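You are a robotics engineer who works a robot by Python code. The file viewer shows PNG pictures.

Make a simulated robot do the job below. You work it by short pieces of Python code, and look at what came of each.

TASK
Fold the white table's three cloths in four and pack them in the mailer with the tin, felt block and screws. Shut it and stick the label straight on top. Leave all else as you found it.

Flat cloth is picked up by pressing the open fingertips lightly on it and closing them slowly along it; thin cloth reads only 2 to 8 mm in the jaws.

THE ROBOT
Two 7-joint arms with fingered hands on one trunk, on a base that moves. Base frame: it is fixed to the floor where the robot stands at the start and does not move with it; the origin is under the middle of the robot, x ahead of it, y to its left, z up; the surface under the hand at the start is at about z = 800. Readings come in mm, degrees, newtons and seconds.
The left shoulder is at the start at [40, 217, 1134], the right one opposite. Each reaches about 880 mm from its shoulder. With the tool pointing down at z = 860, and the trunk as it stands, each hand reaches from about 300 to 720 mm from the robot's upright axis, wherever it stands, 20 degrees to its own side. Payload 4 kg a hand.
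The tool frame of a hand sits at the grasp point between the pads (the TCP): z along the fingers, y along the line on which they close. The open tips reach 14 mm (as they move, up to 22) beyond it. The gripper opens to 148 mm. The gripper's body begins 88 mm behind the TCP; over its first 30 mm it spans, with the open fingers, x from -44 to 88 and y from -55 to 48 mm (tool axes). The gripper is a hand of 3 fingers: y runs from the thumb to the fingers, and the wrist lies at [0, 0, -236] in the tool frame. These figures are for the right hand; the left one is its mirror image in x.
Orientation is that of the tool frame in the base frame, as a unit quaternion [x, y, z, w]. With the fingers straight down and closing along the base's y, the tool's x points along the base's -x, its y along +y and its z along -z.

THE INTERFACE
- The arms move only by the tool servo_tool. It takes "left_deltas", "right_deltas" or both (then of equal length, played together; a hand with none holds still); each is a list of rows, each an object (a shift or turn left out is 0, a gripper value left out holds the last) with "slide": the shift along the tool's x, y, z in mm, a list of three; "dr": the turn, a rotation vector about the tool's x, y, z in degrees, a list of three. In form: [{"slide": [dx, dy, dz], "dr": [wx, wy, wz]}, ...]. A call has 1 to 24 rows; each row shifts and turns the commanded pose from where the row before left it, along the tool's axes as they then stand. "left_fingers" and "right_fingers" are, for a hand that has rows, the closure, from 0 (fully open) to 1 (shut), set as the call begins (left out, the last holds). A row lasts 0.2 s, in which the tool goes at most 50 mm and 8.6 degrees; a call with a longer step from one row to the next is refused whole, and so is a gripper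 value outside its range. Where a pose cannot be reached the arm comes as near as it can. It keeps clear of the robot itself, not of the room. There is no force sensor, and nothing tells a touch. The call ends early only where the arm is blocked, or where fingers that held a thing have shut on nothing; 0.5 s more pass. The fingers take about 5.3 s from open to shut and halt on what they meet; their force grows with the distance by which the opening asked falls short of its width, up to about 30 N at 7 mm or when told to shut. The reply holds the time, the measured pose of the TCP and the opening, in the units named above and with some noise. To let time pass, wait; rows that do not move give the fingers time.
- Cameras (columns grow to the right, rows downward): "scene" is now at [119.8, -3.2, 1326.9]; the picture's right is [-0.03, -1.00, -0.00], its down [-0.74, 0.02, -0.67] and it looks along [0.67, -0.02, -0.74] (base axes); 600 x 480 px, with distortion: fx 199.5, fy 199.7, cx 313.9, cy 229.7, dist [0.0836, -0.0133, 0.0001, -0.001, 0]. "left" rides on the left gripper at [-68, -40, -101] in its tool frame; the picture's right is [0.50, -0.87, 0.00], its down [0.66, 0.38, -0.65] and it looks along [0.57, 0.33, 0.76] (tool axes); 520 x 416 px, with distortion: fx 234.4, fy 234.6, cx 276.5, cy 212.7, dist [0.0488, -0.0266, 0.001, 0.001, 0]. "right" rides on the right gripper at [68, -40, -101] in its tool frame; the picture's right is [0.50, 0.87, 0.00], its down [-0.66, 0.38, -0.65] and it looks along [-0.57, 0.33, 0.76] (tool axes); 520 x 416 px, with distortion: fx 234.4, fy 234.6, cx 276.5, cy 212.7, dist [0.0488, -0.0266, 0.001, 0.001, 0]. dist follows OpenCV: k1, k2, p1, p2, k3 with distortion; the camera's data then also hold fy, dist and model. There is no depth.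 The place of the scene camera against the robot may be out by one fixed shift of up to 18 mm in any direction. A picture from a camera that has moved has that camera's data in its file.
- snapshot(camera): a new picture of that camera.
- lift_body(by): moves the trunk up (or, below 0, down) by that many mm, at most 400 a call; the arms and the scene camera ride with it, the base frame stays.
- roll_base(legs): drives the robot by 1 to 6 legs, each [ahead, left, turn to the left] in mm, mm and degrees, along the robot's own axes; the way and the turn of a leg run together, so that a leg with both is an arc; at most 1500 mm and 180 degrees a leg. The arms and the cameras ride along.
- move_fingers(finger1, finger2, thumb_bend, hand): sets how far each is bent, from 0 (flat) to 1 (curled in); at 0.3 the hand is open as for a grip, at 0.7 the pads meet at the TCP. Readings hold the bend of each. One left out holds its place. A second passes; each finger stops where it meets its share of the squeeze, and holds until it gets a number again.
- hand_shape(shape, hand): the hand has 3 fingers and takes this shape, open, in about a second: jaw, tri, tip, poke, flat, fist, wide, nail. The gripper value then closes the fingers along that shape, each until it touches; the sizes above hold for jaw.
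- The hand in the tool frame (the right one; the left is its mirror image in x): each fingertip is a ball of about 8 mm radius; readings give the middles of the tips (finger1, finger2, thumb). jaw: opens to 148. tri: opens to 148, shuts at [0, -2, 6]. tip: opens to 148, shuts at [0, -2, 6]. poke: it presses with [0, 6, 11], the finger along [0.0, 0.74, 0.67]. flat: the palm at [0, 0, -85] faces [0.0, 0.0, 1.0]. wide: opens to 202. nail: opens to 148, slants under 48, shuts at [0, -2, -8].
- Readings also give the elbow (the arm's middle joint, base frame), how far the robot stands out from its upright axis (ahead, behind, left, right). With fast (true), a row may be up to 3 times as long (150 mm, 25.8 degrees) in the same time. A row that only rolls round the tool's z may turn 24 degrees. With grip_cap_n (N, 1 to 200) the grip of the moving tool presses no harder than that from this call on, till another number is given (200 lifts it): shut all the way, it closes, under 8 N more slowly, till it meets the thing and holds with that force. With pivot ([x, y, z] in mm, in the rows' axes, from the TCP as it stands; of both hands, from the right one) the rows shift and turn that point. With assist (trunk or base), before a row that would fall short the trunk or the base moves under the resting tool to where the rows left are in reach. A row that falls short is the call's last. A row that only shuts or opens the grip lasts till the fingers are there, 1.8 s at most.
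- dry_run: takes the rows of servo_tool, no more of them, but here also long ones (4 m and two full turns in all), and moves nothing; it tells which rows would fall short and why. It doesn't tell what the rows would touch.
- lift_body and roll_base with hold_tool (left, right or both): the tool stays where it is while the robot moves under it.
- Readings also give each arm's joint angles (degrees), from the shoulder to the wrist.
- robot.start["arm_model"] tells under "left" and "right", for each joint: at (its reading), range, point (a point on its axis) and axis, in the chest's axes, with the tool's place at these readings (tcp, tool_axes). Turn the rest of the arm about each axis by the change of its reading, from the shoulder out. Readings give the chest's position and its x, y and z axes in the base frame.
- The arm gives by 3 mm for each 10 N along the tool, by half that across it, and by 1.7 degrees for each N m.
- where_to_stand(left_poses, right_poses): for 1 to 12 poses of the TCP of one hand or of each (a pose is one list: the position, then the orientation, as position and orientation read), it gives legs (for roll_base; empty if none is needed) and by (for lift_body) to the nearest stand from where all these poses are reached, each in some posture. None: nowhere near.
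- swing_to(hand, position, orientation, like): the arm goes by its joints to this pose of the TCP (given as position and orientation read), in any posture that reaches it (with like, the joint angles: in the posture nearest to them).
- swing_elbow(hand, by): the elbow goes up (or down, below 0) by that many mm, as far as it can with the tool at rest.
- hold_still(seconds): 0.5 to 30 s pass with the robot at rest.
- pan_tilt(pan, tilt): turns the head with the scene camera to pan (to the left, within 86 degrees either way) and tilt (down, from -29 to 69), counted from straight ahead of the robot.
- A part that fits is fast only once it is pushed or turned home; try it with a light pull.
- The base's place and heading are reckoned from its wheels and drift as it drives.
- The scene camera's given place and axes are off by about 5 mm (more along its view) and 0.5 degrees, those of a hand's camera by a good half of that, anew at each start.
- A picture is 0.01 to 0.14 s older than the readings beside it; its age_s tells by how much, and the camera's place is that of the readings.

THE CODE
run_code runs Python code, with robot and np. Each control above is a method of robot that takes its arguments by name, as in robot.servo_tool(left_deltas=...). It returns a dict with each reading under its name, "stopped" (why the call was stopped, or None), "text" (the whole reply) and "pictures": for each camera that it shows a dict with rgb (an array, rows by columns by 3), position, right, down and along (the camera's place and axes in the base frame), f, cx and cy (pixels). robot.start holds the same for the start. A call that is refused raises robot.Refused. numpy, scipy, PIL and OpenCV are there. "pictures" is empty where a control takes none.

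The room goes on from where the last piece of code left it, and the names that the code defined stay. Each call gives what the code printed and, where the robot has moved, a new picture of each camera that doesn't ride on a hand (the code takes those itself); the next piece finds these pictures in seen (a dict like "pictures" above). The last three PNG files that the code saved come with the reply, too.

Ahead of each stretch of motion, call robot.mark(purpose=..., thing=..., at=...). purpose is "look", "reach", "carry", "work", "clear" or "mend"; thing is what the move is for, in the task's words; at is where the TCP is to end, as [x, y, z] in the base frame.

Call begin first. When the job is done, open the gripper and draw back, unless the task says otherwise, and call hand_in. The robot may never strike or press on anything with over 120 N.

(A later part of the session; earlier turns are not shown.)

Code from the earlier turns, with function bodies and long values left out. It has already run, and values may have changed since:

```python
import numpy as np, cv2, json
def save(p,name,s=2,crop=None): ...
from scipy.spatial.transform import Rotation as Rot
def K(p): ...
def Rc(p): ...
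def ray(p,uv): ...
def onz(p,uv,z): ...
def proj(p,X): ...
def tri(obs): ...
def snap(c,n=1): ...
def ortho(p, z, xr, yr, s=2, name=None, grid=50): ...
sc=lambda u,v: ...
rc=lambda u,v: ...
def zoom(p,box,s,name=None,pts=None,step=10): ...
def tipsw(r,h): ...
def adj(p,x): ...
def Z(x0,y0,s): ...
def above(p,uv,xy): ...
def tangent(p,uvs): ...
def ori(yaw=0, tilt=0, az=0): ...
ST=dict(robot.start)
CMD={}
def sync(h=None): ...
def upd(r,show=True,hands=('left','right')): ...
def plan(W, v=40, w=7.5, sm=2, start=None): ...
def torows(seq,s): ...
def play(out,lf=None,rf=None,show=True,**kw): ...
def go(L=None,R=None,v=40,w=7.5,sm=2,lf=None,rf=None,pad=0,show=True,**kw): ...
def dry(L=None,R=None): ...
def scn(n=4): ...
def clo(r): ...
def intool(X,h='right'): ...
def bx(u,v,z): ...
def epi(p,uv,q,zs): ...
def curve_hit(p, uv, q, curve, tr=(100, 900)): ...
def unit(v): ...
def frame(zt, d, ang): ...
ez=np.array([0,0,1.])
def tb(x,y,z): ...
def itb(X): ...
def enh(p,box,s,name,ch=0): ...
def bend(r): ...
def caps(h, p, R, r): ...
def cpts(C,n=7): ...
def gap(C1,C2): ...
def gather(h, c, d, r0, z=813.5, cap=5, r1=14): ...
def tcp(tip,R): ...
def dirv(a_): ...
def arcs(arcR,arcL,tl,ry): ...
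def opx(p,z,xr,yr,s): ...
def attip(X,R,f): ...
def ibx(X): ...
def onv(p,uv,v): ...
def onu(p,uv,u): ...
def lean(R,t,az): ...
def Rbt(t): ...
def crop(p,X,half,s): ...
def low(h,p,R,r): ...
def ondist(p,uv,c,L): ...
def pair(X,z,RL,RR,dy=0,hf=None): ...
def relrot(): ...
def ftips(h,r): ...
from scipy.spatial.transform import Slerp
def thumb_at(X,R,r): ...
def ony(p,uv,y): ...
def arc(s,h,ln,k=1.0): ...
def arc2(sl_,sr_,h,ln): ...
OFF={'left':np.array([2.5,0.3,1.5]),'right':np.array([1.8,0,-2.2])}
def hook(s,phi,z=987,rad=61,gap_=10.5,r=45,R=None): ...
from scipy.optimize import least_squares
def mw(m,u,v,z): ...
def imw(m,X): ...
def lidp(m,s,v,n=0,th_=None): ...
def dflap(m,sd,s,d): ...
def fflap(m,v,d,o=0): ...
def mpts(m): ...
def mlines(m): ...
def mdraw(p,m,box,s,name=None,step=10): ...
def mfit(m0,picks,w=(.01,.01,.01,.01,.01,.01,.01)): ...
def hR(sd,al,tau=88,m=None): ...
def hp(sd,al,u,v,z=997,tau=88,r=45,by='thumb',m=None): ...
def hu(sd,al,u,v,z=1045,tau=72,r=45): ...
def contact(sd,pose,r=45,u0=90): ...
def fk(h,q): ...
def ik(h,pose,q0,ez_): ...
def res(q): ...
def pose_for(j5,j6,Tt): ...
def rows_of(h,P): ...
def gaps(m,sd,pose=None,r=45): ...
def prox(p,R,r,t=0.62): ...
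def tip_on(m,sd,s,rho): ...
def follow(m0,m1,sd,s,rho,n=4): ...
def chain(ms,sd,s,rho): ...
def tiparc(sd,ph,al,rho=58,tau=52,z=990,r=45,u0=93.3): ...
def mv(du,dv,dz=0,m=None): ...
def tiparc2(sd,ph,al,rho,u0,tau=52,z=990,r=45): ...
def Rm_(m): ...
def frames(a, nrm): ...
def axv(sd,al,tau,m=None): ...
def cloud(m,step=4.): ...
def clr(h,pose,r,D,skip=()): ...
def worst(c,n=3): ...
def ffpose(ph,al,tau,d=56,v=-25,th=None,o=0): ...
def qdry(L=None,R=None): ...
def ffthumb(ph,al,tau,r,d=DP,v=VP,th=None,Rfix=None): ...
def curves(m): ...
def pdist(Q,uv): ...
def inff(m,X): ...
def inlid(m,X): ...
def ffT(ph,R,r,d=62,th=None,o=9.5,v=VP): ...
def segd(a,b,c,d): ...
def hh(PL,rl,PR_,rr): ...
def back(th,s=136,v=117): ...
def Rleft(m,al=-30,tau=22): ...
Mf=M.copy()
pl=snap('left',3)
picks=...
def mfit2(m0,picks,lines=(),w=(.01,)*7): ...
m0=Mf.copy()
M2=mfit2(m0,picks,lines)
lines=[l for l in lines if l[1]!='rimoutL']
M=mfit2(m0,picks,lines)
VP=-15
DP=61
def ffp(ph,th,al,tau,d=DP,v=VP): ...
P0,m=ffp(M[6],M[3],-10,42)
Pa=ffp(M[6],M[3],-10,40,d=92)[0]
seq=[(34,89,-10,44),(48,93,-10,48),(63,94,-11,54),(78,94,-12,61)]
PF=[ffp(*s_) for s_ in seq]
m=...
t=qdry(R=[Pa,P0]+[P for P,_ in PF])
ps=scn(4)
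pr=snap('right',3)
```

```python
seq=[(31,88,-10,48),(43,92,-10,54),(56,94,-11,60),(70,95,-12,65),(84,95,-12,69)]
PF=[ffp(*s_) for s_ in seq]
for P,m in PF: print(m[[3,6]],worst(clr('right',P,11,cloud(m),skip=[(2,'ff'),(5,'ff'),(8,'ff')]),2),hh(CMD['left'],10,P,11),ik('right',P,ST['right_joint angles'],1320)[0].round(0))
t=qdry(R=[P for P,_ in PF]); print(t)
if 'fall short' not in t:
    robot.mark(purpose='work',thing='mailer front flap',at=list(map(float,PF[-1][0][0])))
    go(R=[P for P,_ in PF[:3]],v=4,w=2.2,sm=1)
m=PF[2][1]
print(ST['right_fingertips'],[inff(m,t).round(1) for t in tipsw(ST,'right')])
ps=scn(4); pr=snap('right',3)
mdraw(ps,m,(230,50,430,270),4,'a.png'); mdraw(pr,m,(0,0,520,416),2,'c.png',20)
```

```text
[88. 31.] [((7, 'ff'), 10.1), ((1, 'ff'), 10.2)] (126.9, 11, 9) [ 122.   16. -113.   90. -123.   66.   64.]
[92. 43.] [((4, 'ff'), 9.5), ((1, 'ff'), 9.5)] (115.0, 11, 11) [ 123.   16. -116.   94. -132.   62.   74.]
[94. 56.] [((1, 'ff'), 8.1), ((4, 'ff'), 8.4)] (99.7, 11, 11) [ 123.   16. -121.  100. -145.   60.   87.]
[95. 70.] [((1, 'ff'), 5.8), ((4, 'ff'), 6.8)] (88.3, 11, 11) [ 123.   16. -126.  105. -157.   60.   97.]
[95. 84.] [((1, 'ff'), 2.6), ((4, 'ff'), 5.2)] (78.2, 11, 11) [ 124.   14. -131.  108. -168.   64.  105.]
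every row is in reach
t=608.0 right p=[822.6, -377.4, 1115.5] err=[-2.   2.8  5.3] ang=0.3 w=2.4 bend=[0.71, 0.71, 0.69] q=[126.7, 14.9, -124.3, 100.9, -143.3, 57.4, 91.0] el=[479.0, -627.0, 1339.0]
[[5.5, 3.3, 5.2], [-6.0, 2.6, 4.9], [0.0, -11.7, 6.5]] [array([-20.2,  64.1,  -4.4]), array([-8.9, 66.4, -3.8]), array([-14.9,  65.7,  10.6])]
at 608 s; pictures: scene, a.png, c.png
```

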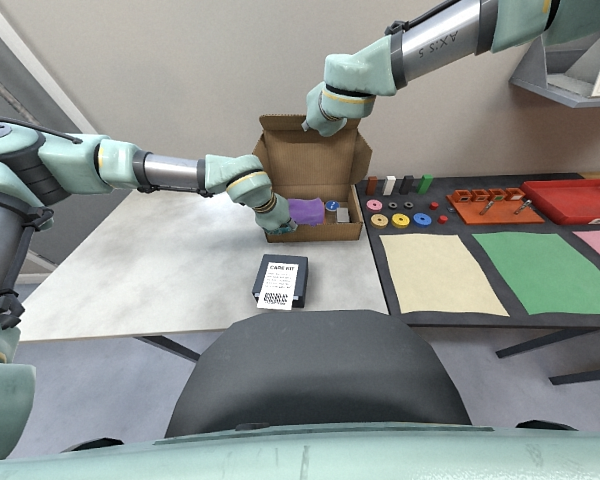

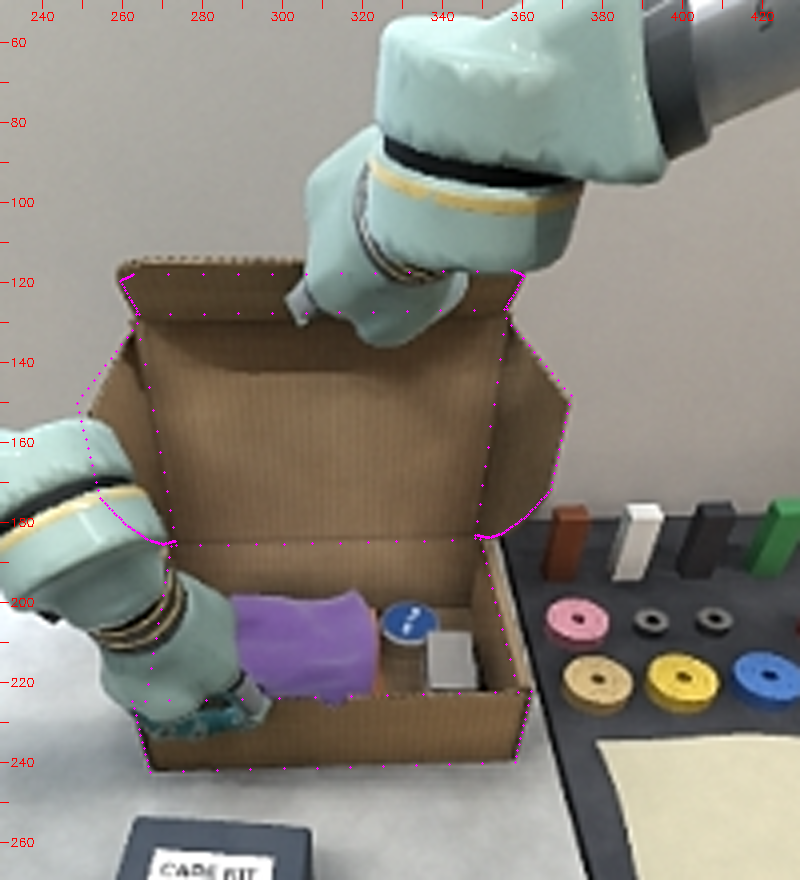

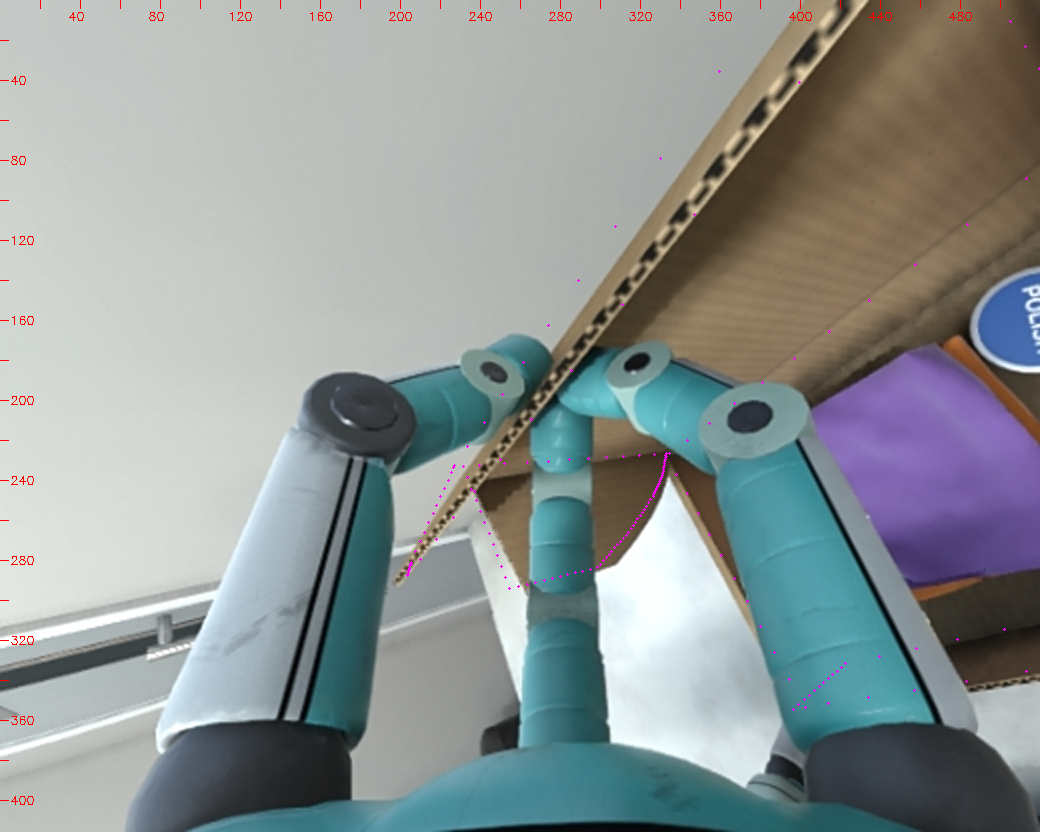

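```python
seq=[(66,95,-12,63),(78,96,-12,66),(90,97,-13,68)]
PF=[ffp(*s_) for s_ in seq]
for P,m in PF: print(m[[3,6]],worst(clr('right',P,11,cloud(m),skip=[(2,'ff'),(5,'ff'),(8,'ff')]),2),hh(CMD['left'],10,P,11))
t=qdry(R=[P for P,_ in PF]); print(t)
if 'fall short' not in t:
    go(R=[P for P,_ in PF],v=5,w=2.2,sm=1)
m=PF[-1][1]
print(ST['right_fingertips'],[inff(m,t).round(1) for t in tipsw(ST,'right')])
ps=scn(4); pr=snap('right',3)
mdraw(ps,m,(230,50,430,270),4,'a.png'); mdraw(pr,m,(0,0,520,416),2,'c.png',20)
```

```text
[95. 66.] [((1, 'ff'), 6.4), ((4, 'ff'), 7.2)] (93.3, 11, 11)
[96. 78.] [((1, 'ff'), 4.0), ((4, 'ff'), 5.8)] (84.3, 11, 11)
[97. 90.] [((1, 'ff'), 0.9), ((4, 'ff'), 4.8)] (82.2, 11, 11)
right hand would fall short: row 3 (row 3: joint 5 at its end (1 is at the shoulder); short by 6.0 mm and 2.0 degrees; another posture of the arm reaches the last pose; with assist the robot looks for a place from which the rows a
[[5.5, 3.3, 5.2], [-6.0, 2.6, 4.9], [0.0, -11.7, 6.5]] [array([-20.2,  67.1,  28.9]), array([-8.9, 68.7, 30.7]), array([-14.9,  60.7,  42.7])]
at 608 s; pictures: scene, a.png, c.png
```

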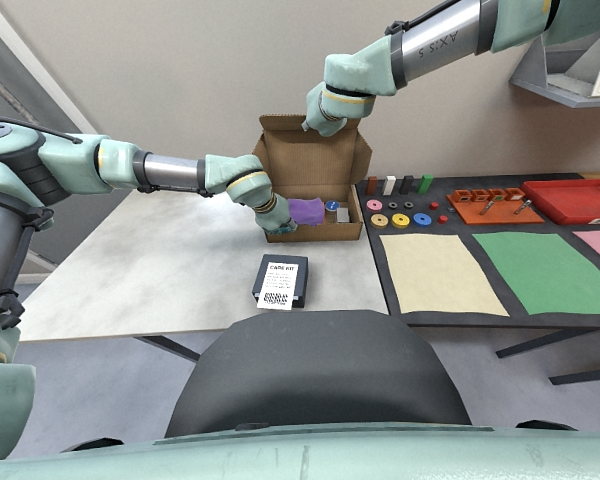

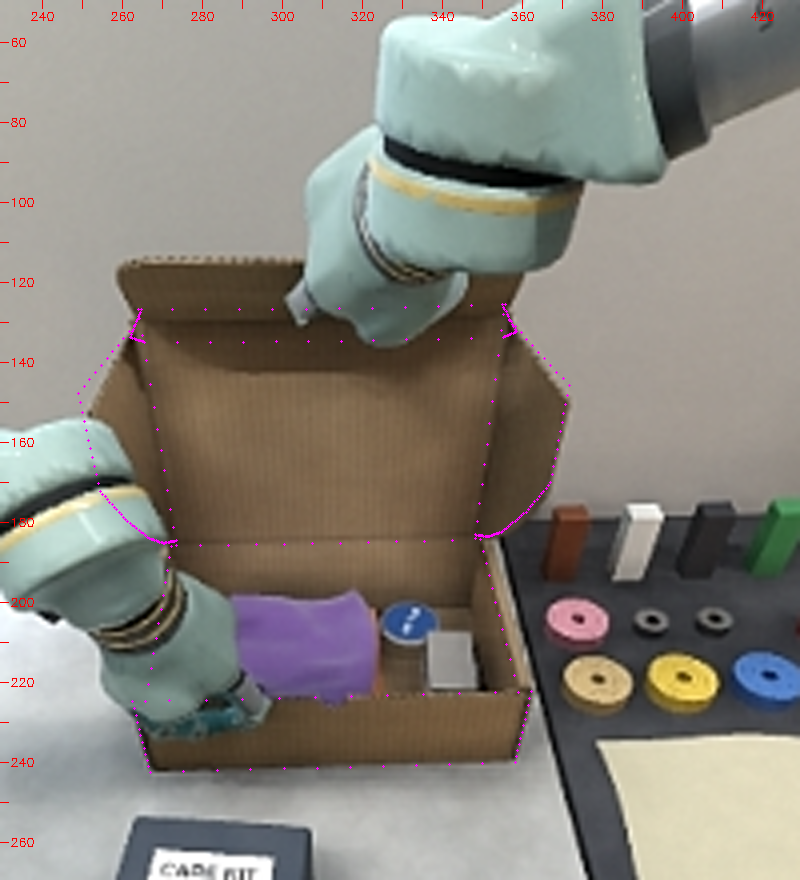

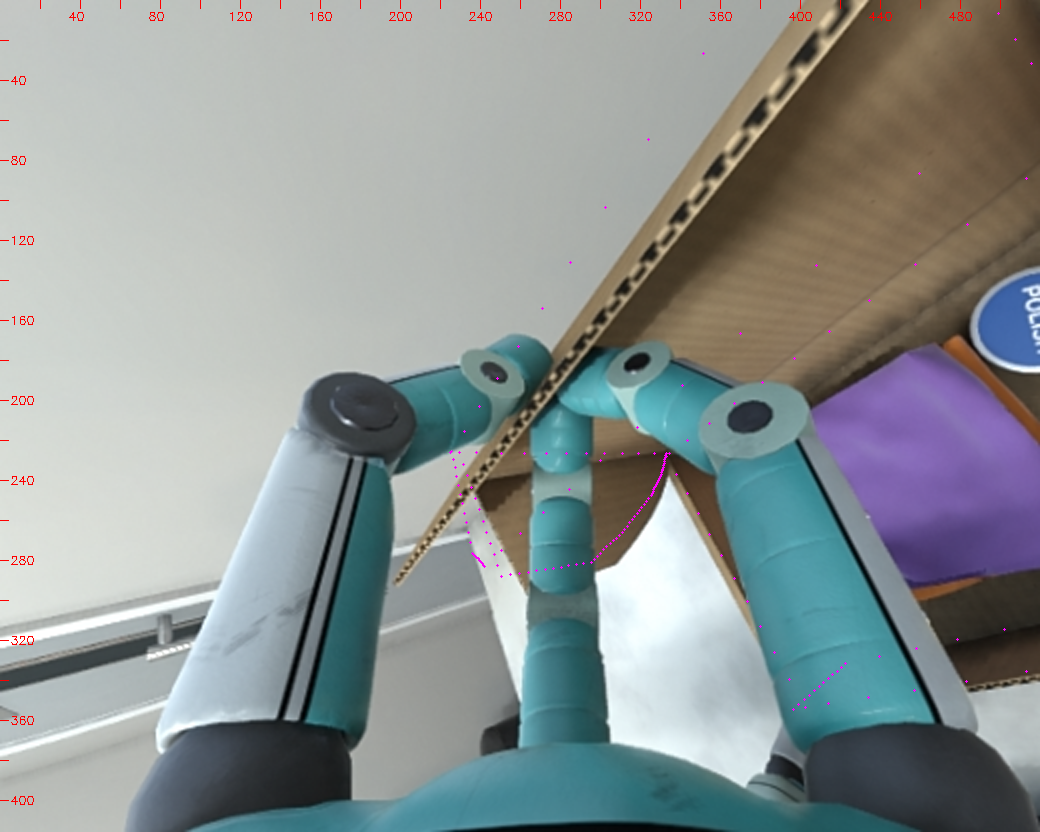

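```python
seq=[(66,95,-13,61),(78,96,-15,62),(90,97,-17,63)]
PF=[ffp(*s_) for s_ in seq]
for P,m in PF: print(m[[3,6]],worst(clr('right',P,11,cloud(m),skip=[(2,'ff'),(5,'ff'),(8,'ff')]),2),hh(CMD['left'],10,P,11))
t=qdry(R=[P for P,_ in PF]); print(t)
if 'fall short' not in t:
    go(R=[P for P,_ in PF],v=5,w=2.2,sm=1)
m=PF[-1][1]
print(ST['right_fingertips'],[inff(m,t).round(1) for t in tipsw(ST,'right')])
ps=scn(4); pr=snap('right',3)
mdraw(ps,m,(230,50,430,270),4,'a.png'); mdraw(pr,m,(0,0,520,416),2,'c.png',20)
```

```text
[95. 66.] [((1, 'ff'), 5.8), ((4, 'ff'), 7.0)] (99.8, 11, 11)
[96. 78.] [((1, 'ff'), 2.8), ((4, 'ff'), 5.9)] (99.9, 11, 11)
[97. 90.] [((1, 'ff'), -1.0), ((4, 'ff'), 5.2)] (101.5, 11, 11)
every row is in reach
t=609.9 right p=[820.6, -378.3, 1082.4] err=[-1.5  2.8  3.7] ang=0.4 w=2.8 bend=[0.71, 0.7, 0.68] q=[122.6, 18.0, -126.1, 105.3, -157.2, 54.5, 93.6] el=[488.0, -647.0, 1313.0]
[[5.6, 3.8, 4.4], [-6.7, 4.0, 6.0], [0.4, -10.4, 6.1]] [array([-21.3,  64.9,  -3.7]), array([-9.1, 66.9, -4.4]), array([-14.5,  60.1,   9.1])]
at 610 s; pictures: scene, a.png, c.png
```

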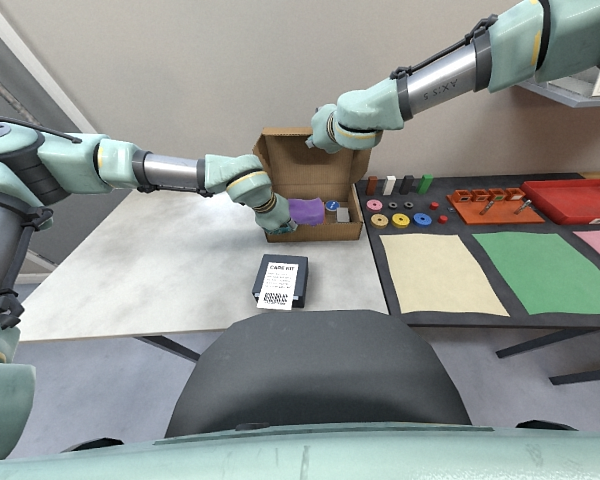

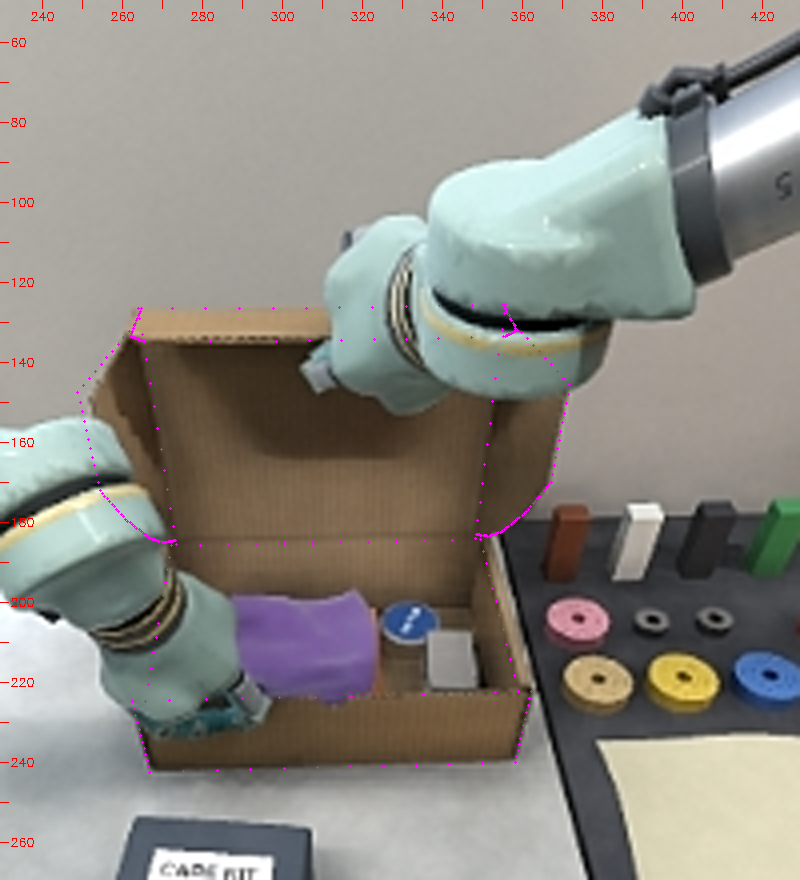

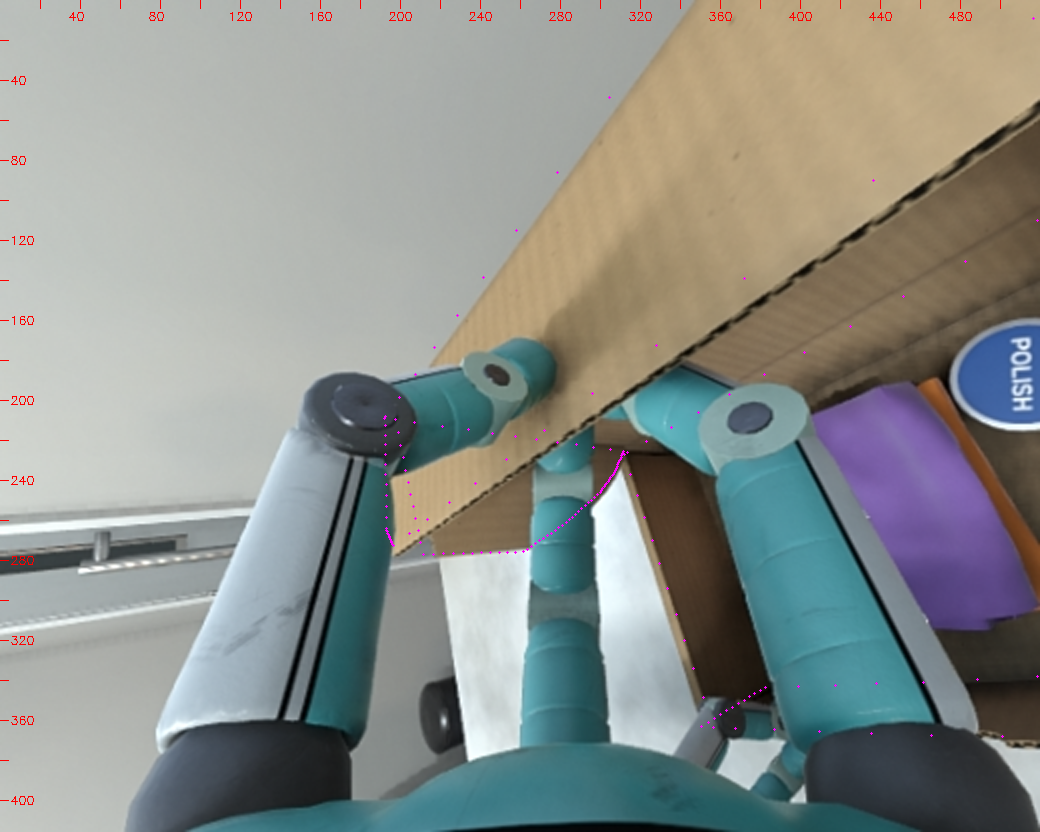

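```python
RR=CMD['right'][1]
G=[ffT(ph,RR,27,d=d,th=th,v=-15) for ph,d,th in ((97,60,97),(108,59,97),(119,58,97))]
for P,m in G: print(m[[3,6]],(P[0]-CMD['right'][0]).round(0),worst(clr('right',P,27,cloud(m),skip=[(8,'ff')]),2),hh(CMD['left'],10,P,27))
t=qdry(R=[P for P,_ in G]); print(t)
if 'fall short' in t:
    RR=frames(axv(-1,-19,57),mv(0.3,0,1)); G=[ffT(ph,RR,27,d=d,th=th,v=-15) for ph,d,th in ((97,60,97),(108,59,97),(119,58,97))]
    for P,m in G: print(m[[3,6]],(P[0]-CMD['right'][0]).round(0),worst(clr('right',P,27,cloud(m),skip=[(8,'ff')]),2),hh(CMD['left'],10,P,27))
    t=qdry(R=[P for P,_ in G]); print(t)
if 'fall short' not in t:
    go(R=[P for P,_ in G],v=7,sm=1,rf=clo(27),grip_cap_n=30)
m=G[-1][1]
print(ST['right_fingertips'],[inff(m,t).round(1) for t in tipsw(ST,'right')])
ps=scn(4); pr=snap('right',3)
mdraw(ps,m,(230,50,430,270),4,'a.png'); mdraw(pr,m,(0,0,520,416),2,'c.png',20)
```

```text
[97. 97.] [-10.  -2. -19.] [((2, 'ff'), 16.0), ((5, 'ff'), 16.2)] (96.6, 11, 11)
[ 97. 108.] [-10.  -2. -30.] [((2, 'ff'), 13.0), ((5, 'ff'), 13.9)] (93.8, 11, 11)
[ 97. 119.] [ -7.  -2. -41.] [((2, 'ff'), 9.9), ((5, 'ff'), 12.2)] (91.5, 11, 11)
right hand would fall short: row 3 (row 3: joint 5 at its end (1 is at the shoulder); short by 7.0 mm and 0.0 degrees; another posture of the arm reaches the last pose; with assist the robot looks for a place from which the rows a
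[97. 97.] [-12.  -1. -17.] [((2, 'ff'), 14.8), ((5, 'ff'), 15.0)] (107.6, 11, 9)
[ 97. 108.] [-12.  -1. -28.] [((2, 'ff'), 11.8), ((5, 'ff'), 13.2)] (103.8, 9, 3)
[ 97. 119.] [ -9.  -1. -39.] [((2, 'ff'), 9.1), ((5, 'ff'), 12.3)] (101.5, 11, 11)
every row is in reach
t=612.0 right p=[811.6, -380.3, 1043.2] err=[-1.1  2.2  3.6] ang=0.6 w=37.4 bend=[0.6, 0.6, 0.6] q=[120.1, 18.5, -126.5, 105.0, -151.9, 51.4, 92.9] el=[494.0, -650.0, 1300.0]
[[23.1, 12.9, 5.3], [-22.8, 13.7, 6.5], [0.3, -29.8, 6.9]] [array([-41. ,  85.3, -14. ]), array([ 3.3, 95.3, -7.4]), array([-15.2,  54.7,  13.3])]
at 612 s; pictures: scene, a.png, c.png
```

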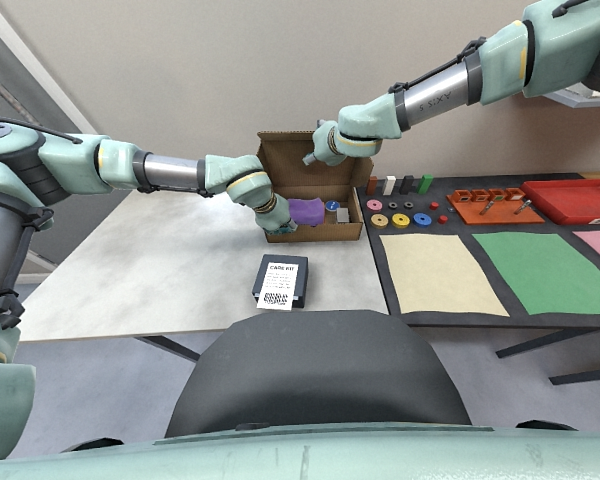

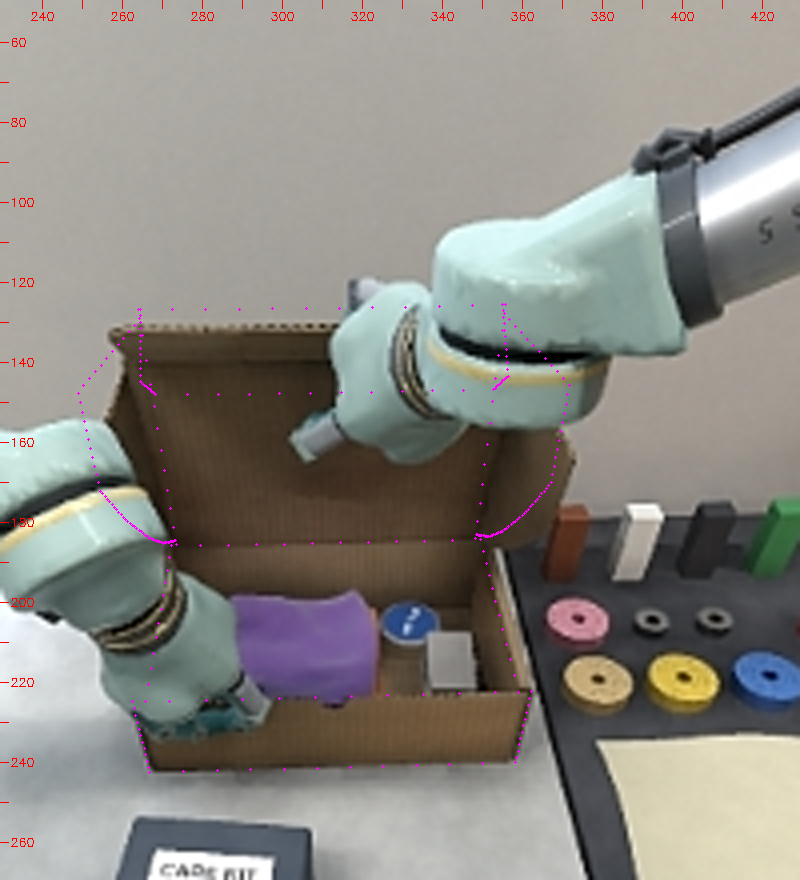

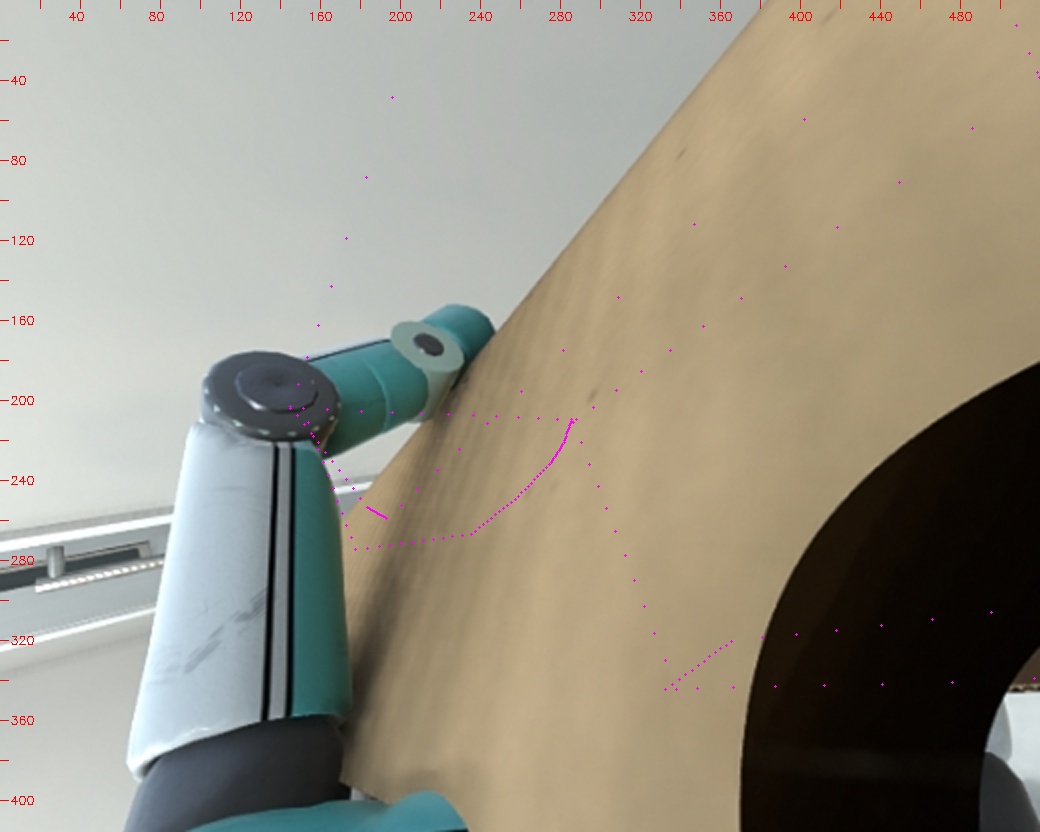

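```python
picks=[(ps,'fbL',(267.5,242)),(ps,'fbR',(358.5,239.5)),(ps,'topR',(373,165)),(ps,'creaseL',(261,140))]
lines=[(pr,'crease',[(380,5),(320,82),(260,153),(190,237)]),(ps,'fftip',[(265,131.7),(290,131.5),(308,131.3)]),(ps,'crease',[(280,140),(305,140)])]
m0=M.copy(); m0[3]=74; m0[6]=42
M2=mfit2(m0,picks,lines,w=(2,2,3,.01,.1,.1,.01))
print([inff(M2,t).round(1) for t in tipsw(ST,'right')])
Pm=(np.array(ST['right_position'])+OFF['right'],Rot.from_quat(ST['right_orientation']))
print(worst(clr('right',Pm,28,cloud(M2)),6))
mdraw(ps,M2,(230,50,430,270),4,'a.png'); pl=snap('left',3); mdraw(pl,M2,(0,0,520,416),2,'b.png',20)
```

```text
fit [ 774.2 -358.9   -3.1   75.4   61.    62.2   38.6] rms 0.53
[array([-41.1, -21.1, -34.5]), array([  3.2, -10.4, -39.7]), array([-15.4, -13.6,   5.8])]
[((12, 'ff'), -6.0), ((9, 'ff'), -5.0), ((6, 'ff'), 0.2), ((8, 'lid'), 1.1), ((8, 'ff'), 1.9), ((2, 'lid'), 4.0)]
at 612 s; pictures: a.png, b.png
```

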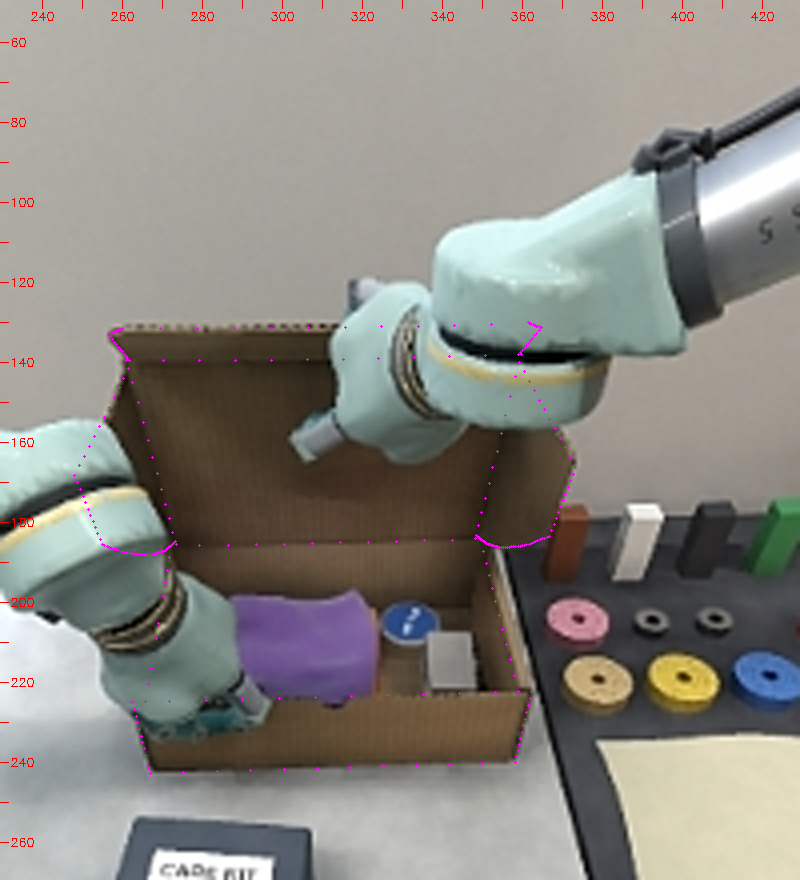

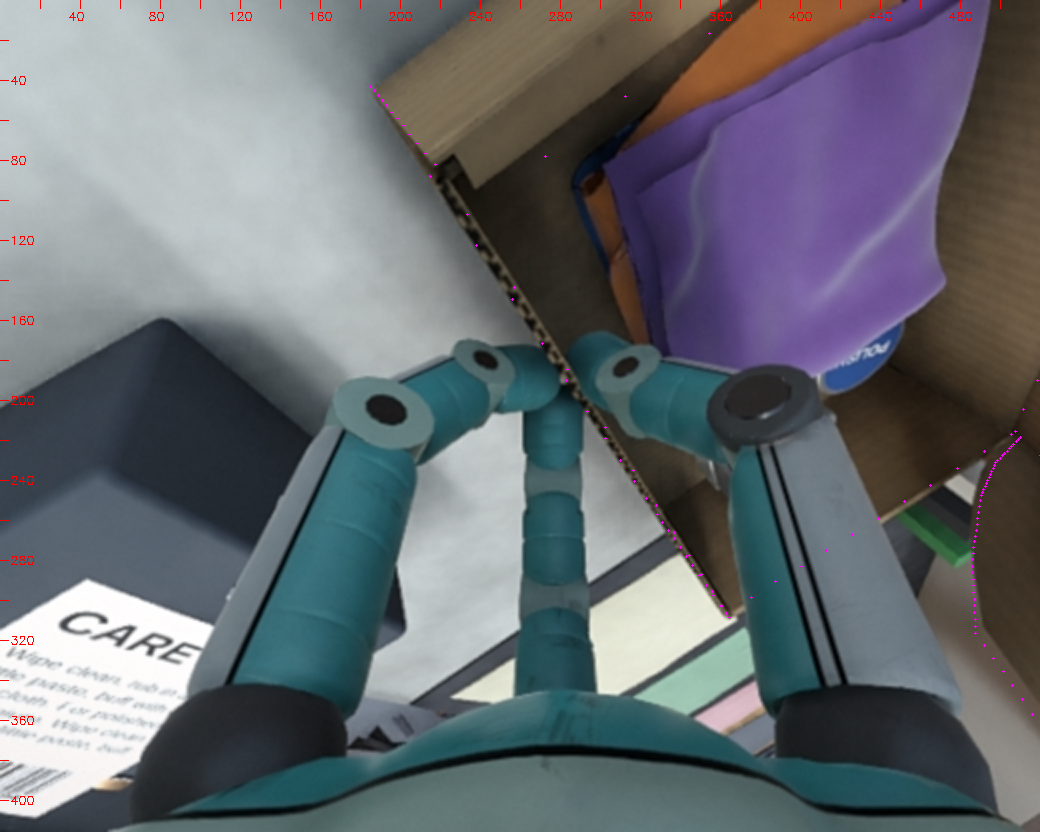

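```python
from scipy.spatial import cKDTree
M=M2.copy(); M[4]=M[5]=61; M[6]=40
def capsamp(h,r):
    P=[];Rd=[];I=[]
    for i,(a,b,rad) in enumerate(caps(h,np.zeros(3),Rot.identity(),r)):
        n=max(2,int(np.linalg.norm(b-a)/5)+1)
        for t in np.linspace(0,1,n): P.append(a+t*(b-a)); Rd.append(rad); I.append(i)
    return np.array(P),np.array(Rd),np.array(I)
def Rhand(sd,al,tau,roll,m=None):
    m=M if m is None else m
    # roll=0: finger1 lowest and outermost, thumb forward
    az=m[2]+sd*al; psi=az+180-(30 if sd>0 else 150)+sd*roll
    return ori(psi,tau,az)
def Tpt(m,sd,s=146,d=38):
    f=np.radians(m[4] if sd>0 else m[5]); return lidp(m,s,sd*(136+d*np.cos(f)+9.5*np.sin(f)),d*np.sin(f)-9.5*np.cos(f))
def Tpose(m,sd,al,tau,roll,r,s=146,d=38):
    h='left' if sd>0 else 'right'; R=Rhand(sd,al,tau,roll,m); return (attip(Tpt(m,sd,s,d),R,ftips(h,r)[0])+OFF[h],R)
for r_ in (42,50):
  CP,CR,CI=capsamp('left',r_); F=ftips('left',r_)
  for th in (84,70,55,45,35):
    m=M.copy(); m[3]=th; m[4]=m[5]=94; D=cloud(m,2.5); tr=cKDTree(np.vstack(list(D.values()))); trX=cKDTree(np.vstack([D['lid'],D['ff']]))
    best=[]
    for al in range(-100,-44,5):
      for tau in range(30,76,5):
        for roll in range(-60,61,4):
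            R=Rhand(1,al,tau,roll,m); p=attip(Tpt(m,1),R,F[0]); X=p+R.apply(F[2]); xl=inlid(m,X); xf=inff(m,X)
            if xl[1]>124 or not (xf[2]>0 and xl[2]<25): continue
            gx=trX.query(X)[0]-9.5
            if not 0<gx<4: continue
            W=p+R.apply(CP); c=tr.query(W)[0]-CR-1.5
            other=c[(CI!=3+2)&(CI!=8)].min(); own=min(c[CI==5].min(),c[CI==8].min())
            if other>4 and own>-1.5: best.append((abs(al+65)+abs(tau-50)*1.5-min(other,10),al,tau,roll,round(other,1),xl.round(0)))
    best.sort(key=lambda x:x[0]); print(r_,th,len(best),[b[1:] for b in best[:3]])
print(ftips('left',42), Rhand(1,-65,50,0).apply(ftips('left',42)).round(0), Rhand(-1,-65,50,0).apply(ftips('right',42)).round(0))
```

```text
42 84 130 [(-65, 50, -8, np.float64(16.5), array([193., 115., -10.])), (-65, 50, -4, np.float64(17.7), array([191., 118., -13.])), (-70, 50, -4, np.float64(16.7), array([191., 114., -11.]))]
42 70 117 [(-65, 50, -16, np.float64(12.7), array([185., 109., -13.])), (-70, 50, -16, np.float64(14.9), array([186., 106., -10.])), (-60, 50, -20, np.float64(15.8), array([186., 109., -12.]))]
42 55 100 [(-65, 50, -28, np.float64(5.6), array([179., 102., -11.])), (-60, 50, -32, np.float64(7.6), array([179., 101., -11.])), (-65, 55, -28, np.float64(10.3), array([183., 106., -12.]))]
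42 45 88 [(-65, 55, -36, np.float64(6.3), array([180., 102., -11.])), (-60, 55, -40, np.float64(8.3), array([181., 101., -10.])), (-65, 60, -36, np.float64(10.8), array([184., 107., -12.]))]
42 35 74 [(-65, 60, -44, np.float64(7.6), array([182., 103., -11.])), (-65, 65, -44, np.float64(10.5), array([185., 108., -12.])), (-70, 65, -44, np.float64(12.6), array([188., 109., -10.]))]
50 84 124 [(-65, 50, -24, np.float64(17.9), array([208.,  96.,   0.])), (-70, 50, -24, np.float64(15.4), array([209.,  94.,   4.])), (-70, 50, -20, np.float64(18.1), array([208.,  96.,  -1.]))]
50 70 113 [(-65, 50, -32, np.float64(18.0), array([201.,  91.,  -4.])), (-70, 50, -28, np.float64(18.0), array([201.,  92.,  -5.])), (-60, 50, -36, np.float64(16.9), array([201.,  90.,  -3.]))]
50 55 110 [(-65, 50, -36, np.float64(16.1), array([191.,  89., -12.])), (-70, 50, -36, np.float64(17.7), array([194.,  88.,  -8.])), (-70, 50, -32, np.float64(14.5), array([191.,  90., -13.]))]
50 45 102 [(-65, 50, -44, np.float64(13.2), array([189.,  85., -10.])), (-70, 50, -40, np.float64(12.1), array([189.,  86., -11.])), (-60, 50, -44, np.float64(8.8), array([185.,  86., -13.]))]
50 35 61 [(-65, 50, -48, np.float64(6.2), array([184.,  84., -12.])), (-65, 55, -52, np.float64(15.3), array([192.,  87., -10.])), (-60, 50, -52, np.float64(6.7), array([183.,  82., -11.]))]
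[[-36.4  21.    6. ]
 [ 36.4  21.    6. ]
 [  0.  -42.    6. ]] [[ -8.  21. -36.]
 [-27. -30.  12.]
 [ 40.  -3.  12.]] [[-11. -20. -36.]
 [-24.  33.  12.]
 [ 41.  -1.  12.]]
at 612 s; pictures: none, as the robot has not moved
```

```python
def align2(f0,f1,A,B,beta):
    # rotation taking tool line f0->f1 to A->B, with the tool z turned by beta about it from its steepest-down place
    e=(B-A)/np.linalg.norm(B-A); dn=-ez-(-ez@e)*e; dn/=np.linalg.norm(dn); a=Rot.from_rotvec(e*np.radians(beta)).apply(dn)
    et=(f1-f0)/np.linalg.norm(f1-f0); zt=np.array([0,0,1.])
    return Rot.from_matrix(np.c_[e,a,np.cross(e,a)]@np.c_[et,zt,np.cross(et,zt)].T)
TS,TD=146,38
def grip2(m,sd,beta,dv=0,dn=0,ds=0):
    h='left' if sd>0 else 'right'; mm=m.copy(); mm[4]=mm[5]=94
    A=Tpt(mm,sd,TS,TD); B=lidp(mm,177,sd*107,-10); r=np.linalg.norm(B-A)/np.sqrt(3); F=ftips(h,r)
    R=align2(F[0],F[2],A,B,sd*beta); sh=lidp(mm,ds,sd*dv,dn)-lidp(mm,0,0,0)
    return (attip(A,R,F[0])+sh+OFF[h],R),r
def desc(R,sd,m):
    a=R.apply([0,0,1]); return int(round(sd*(np.degrees(np.arctan2(a[1],a[0]))-m[2]))),int(round(np.degrees(np.arccos(-a[2]))))
for th in (84,70,55,45,35):
    m=M.copy(); m[3]=th; m[4]=m[5]=94; D=cloud(m)
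    for beta in (-40,-30,-20,-10,0,10,20,30,40):
        P,r_=grip2(m,1,beta); PR_,_=grip2(m,-1,beta); al,tau=desc(P[1],1,m)
        if -95<al<-35 and 35<tau<75:
            wl=np.linalg.norm(P[0]+P[1].apply([0,0,-236])-[211,-106,1137]); wr=np.linalg.norm(PR_[0]+PR_[1].apply([0,0,-236])-[187,-540,1137])
            print(th,beta,(al,tau),round(r_,1),worst(clr('left',P,r_,D,skip=[(2,'dL'),(8,'lid'),(8,'ff')]),2),int(wl),int(wr))
```

```text
84 -30 (-86, 43) 39.2 [((5, 'dL'), -0.4), ((0, 'ff'), 5.8)] 624 624
84 -20 (-73, 37) 39.2 [((5, 'dL'), -0.4), ((0, 'ff'), 8.8)] 594 593
70 -30 (-86, 50) 39.2 [((5, 'dL'), -0.4), ((0, 'ff'), 4.7)] 582 583
70 -20 (-74, 46) 39.2 [((5, 'dL'), -0.4), ((0, 'ff'), 5.5)] 546 546
70 -10 (-60, 43) 39.2 [((5, 'dL'), -0.4), ((0, 'ff'), 8.1)] 512 512
70 0 (-46, 42) 39.2 [((5, 'dL'), -0.4), ((9, 'ff'), 8.7)] 480 480
55 -20 (-83, 54) 39.2 [((5, 'dL'), -0.4), ((1, 'ff'), 3.0)] 534 535
55 -10 (-71, 52) 39.2 [((5, 'dL'), -0.4), ((0, 'ff'), 4.8)] 493 495
55 0 (-58, 52) 39.2 [((5, 'dL'), -0.4), ((0, 'ff'), 6.0)] 455 455
55 10 (-46, 52) 39.2 [((5, 'dL'), -0.4), ((0, 'ff'), 9.2)] 419 420
45 -10 (-83, 57) 39.2 [((5, 'dL'), -0.4), ((1, 'ff'), 1.6)] 513 514
45 0 (-71, 56) 39.2 [((5, 'dL'), -0.4), ((1, 'ff'), 4.3)] 471 472
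45 10 (-59, 57) 39.2 [((5, 'dL'), -0.4), ((0, 'ff'), 5.2)] 431 432
45 20 (-47, 58) 39.2 [((5, 'dL'), -0.4), ((0, 'ff'), 7.2)] 394 395
45 30 (-36, 61) 39.2 [((5, 'dL'), -0.4), ((9, 'ff'), 11.0)] 364 365
35 0 (-86, 58) 39.2 [((5, 'dL'), -0.4), ((1, 'ff'), 0.1)] 510 512
35 10 (-74, 59) 39.2 [((5, 'dL'), -0.4), ((1, 'ff'), 2.0)] 468 470
35 20 (-63, 60) 39.2 [((5, 'dL'), -0.4), ((0, 'ff'), 4.7)] 428 430
35 30 (-52, 63) 39.2 [((5, 'dL'), -0.4), ((0, 'ff'), 5.4)] 392 393
35 40 (-41, 66) 39.2 [((5, 'dL'), -0.4), ((0, 'ff'), 7.8)] 361 362
at 612 s; pictures: none, as the robot has not moved
```

```python
def mth(th,ph=None,m=None):
    m=(M if m is None else m).copy(); m[3]=th
    if ph is not None: m[4]=m[5]=ph
    return m
m84=mth(84); RG=39.2
B0=-12
for dv in (75,60,45,30,20,10,0):
    P,r_=grip2(m84,1,B0,dv=dv,dn=-4); T=inlid(m84,P[0]-OFF['left']+P[1].apply(ftips('left',r_)[0])); rr=np.hypot(T[1]-136,T[2]); ph=max(61,np.degrees(np.arctan2(T[2],T[1]-136)+np.arcsin(9.5/rr)))
    print(dv,desc(P[1],1,m84),round(ph),worst(clr('left',P,r_,cloud(mth(84,ph))),3))
def chk(h,W,D,r0,r1=None,v=15,w=7.5,sm=1,n=2):
    out=plan({h:W},v,w,sm)[h]; N=len(out); res=[]
    for i,P in enumerate(out):
        r_=r0 if r1 is None else r0+(r1-r0)*min(1,(i+1)/6); res.append((worst(clr(h,P,r_,D),1)[0],i))
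    print(h,N,[f"{i}:{k[0]}{k[1]} {c:.0f}" for (k,c),i in res[::n]])
def slp(Ra,Rb,t): return Slerp([0,1],Rot.concatenate([Ra,Rb]))(t)
SL,_=grip2(m84,1,B0,dv=50,dn=-4); SR,_=grip2(m84,-1,B0,dv=50,dn=-4)
print(imw(M,SL[0]).round(0),imw(M,SR[0]).round(0))
RR=CMD['right'][1]; RL=CMD['left'][1]
def ffT2(ph,R,r,d,th,o,v=-15): return ffT(ph,R,r,d=d,th=th,o=o,v=v)[0]
Rb=[ffT2(39,RR,28,8,75.5,11),ffT2(39,RR,28,35,78,12),ffT2(39,RR,28,62,83,12),ffT2(39,RR,28,98,84,14)]
Rb+=[(mw(M,-25,-110,1135),slp(RR,SR[1],0.4)),(mw(M,10,-205,1095),slp(RR,SR[1],0.9)),(SR[0]+mv(-8,-22,12),SR[1]),SR]
Lb=[(CMD['left'][0]+mv(-2,0,12),RL),(CMD['left'][0]+mv(-6,8,40),RL),(mw(M,-85,150,965),slp(RL,SL[1],0.3)),(mw(M,-50,210,1010),slp(RL,SL[1],0.6)),(mw(M,10,228,1050),slp(RL,SL[1],0.9)),(SL[0]+mv(-8,22,6),SL[1]),SL]
D=cloud(m84)
chk('left',Lb,D,12,RG); chk('right',Rb,D,28)
print(qdry(L=Lb),qdry(R=Rb))
```

```text
75 (-60, 34) 61 [((2, 'dL'), 4.7), ((1, 'dL'), 23.8), ((0, 'ff'), 36.6)]
60 (-60, 34) 61 [((2, 'dL'), 11.0), ((8, 'dL'), 23.9), ((8, 'lid'), 24.0)]
45 (-60, 34) 61 [((8, 'lid'), 11.3), ((8, 'dL'), 11.3), ((8, 'ff'), 16.8)]
30 (-60, 34) 61 [((8, 'lid'), 4.1), ((8, 'dL'), 4.1), ((5, 'dL'), 5.5)]
20 (-60, 34) 65 [((5, 'dL'), -0.3), ((8, 'lid'), 4.1), ((8, 'dL'), 6.7)]
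10 (-60, 34) 78 [((5, 'dL'), -0.5), ((8, 'lid'), 4.1), ((8, 'ff'), 7.8)]
0 (-60, 34) 94 [((5, 'dL'), -0.4), ((8, 'lid'), 4.1), ((8, 'ff'), 7.8)]
[  53.  165. 1055.] [  52. -164. 1052.]
left 25 ['0:8walls -3', '2:5walls 21', '4:5walls 29', '6:5walls 41', '8:6dL 35', '10:7dL 24', '12:7dL 22', '14:8dL 28', '16:8dL 34', '18:2dL 31', '20:2dL 17', '22:2dL 14', '24:8dL 15']
right 27 ['0:6ff -11', '2:8ff -9', '4:8ff -4', '6:8ff 10', '8:2ff 18', '10:8ff 20', '12:8ff 23', '14:8ff 14', '16:8ff 14', '18:8ff 29', '20:5ff 53', '22:5dR 36', '24:5dR 12', '26:5dR 7']
every row is in reach every row is in reach
at 612 s; pictures: scene
```

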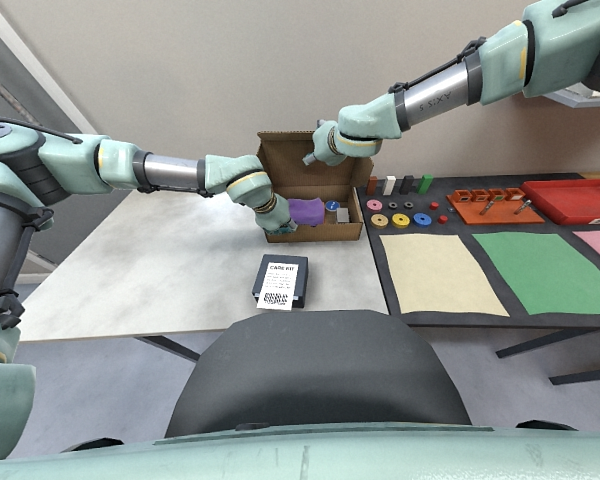

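```python
robot.mark(purpose='clear',thing='mailer front flap',at=list(map(float,Rb[3][0])))
go(R=Rb[:4],v=11,sm=1)
ps=scn(4); pr=snap('right',3); pl=snap('left',3)
mdraw(ps,m84,(230,50,430,270),4,'a.png'); mdraw(pr,m84,(0,0,520,416),2,'c.png',20)
```

```text
t=614.7 right p=[766.8, -377.9, 1131.3] err=[-0.9  2.1  0. ] ang=0.2 w=38.1 bend=[0.6, 0.6, 0.59] q=[134.1, 19.9, -125.4, 111.2, -136.5, 50.9, 87.5] el=[443.0, -655.0, 1370.0]
at 615 s; pictures: scene, a.png, c.png
```

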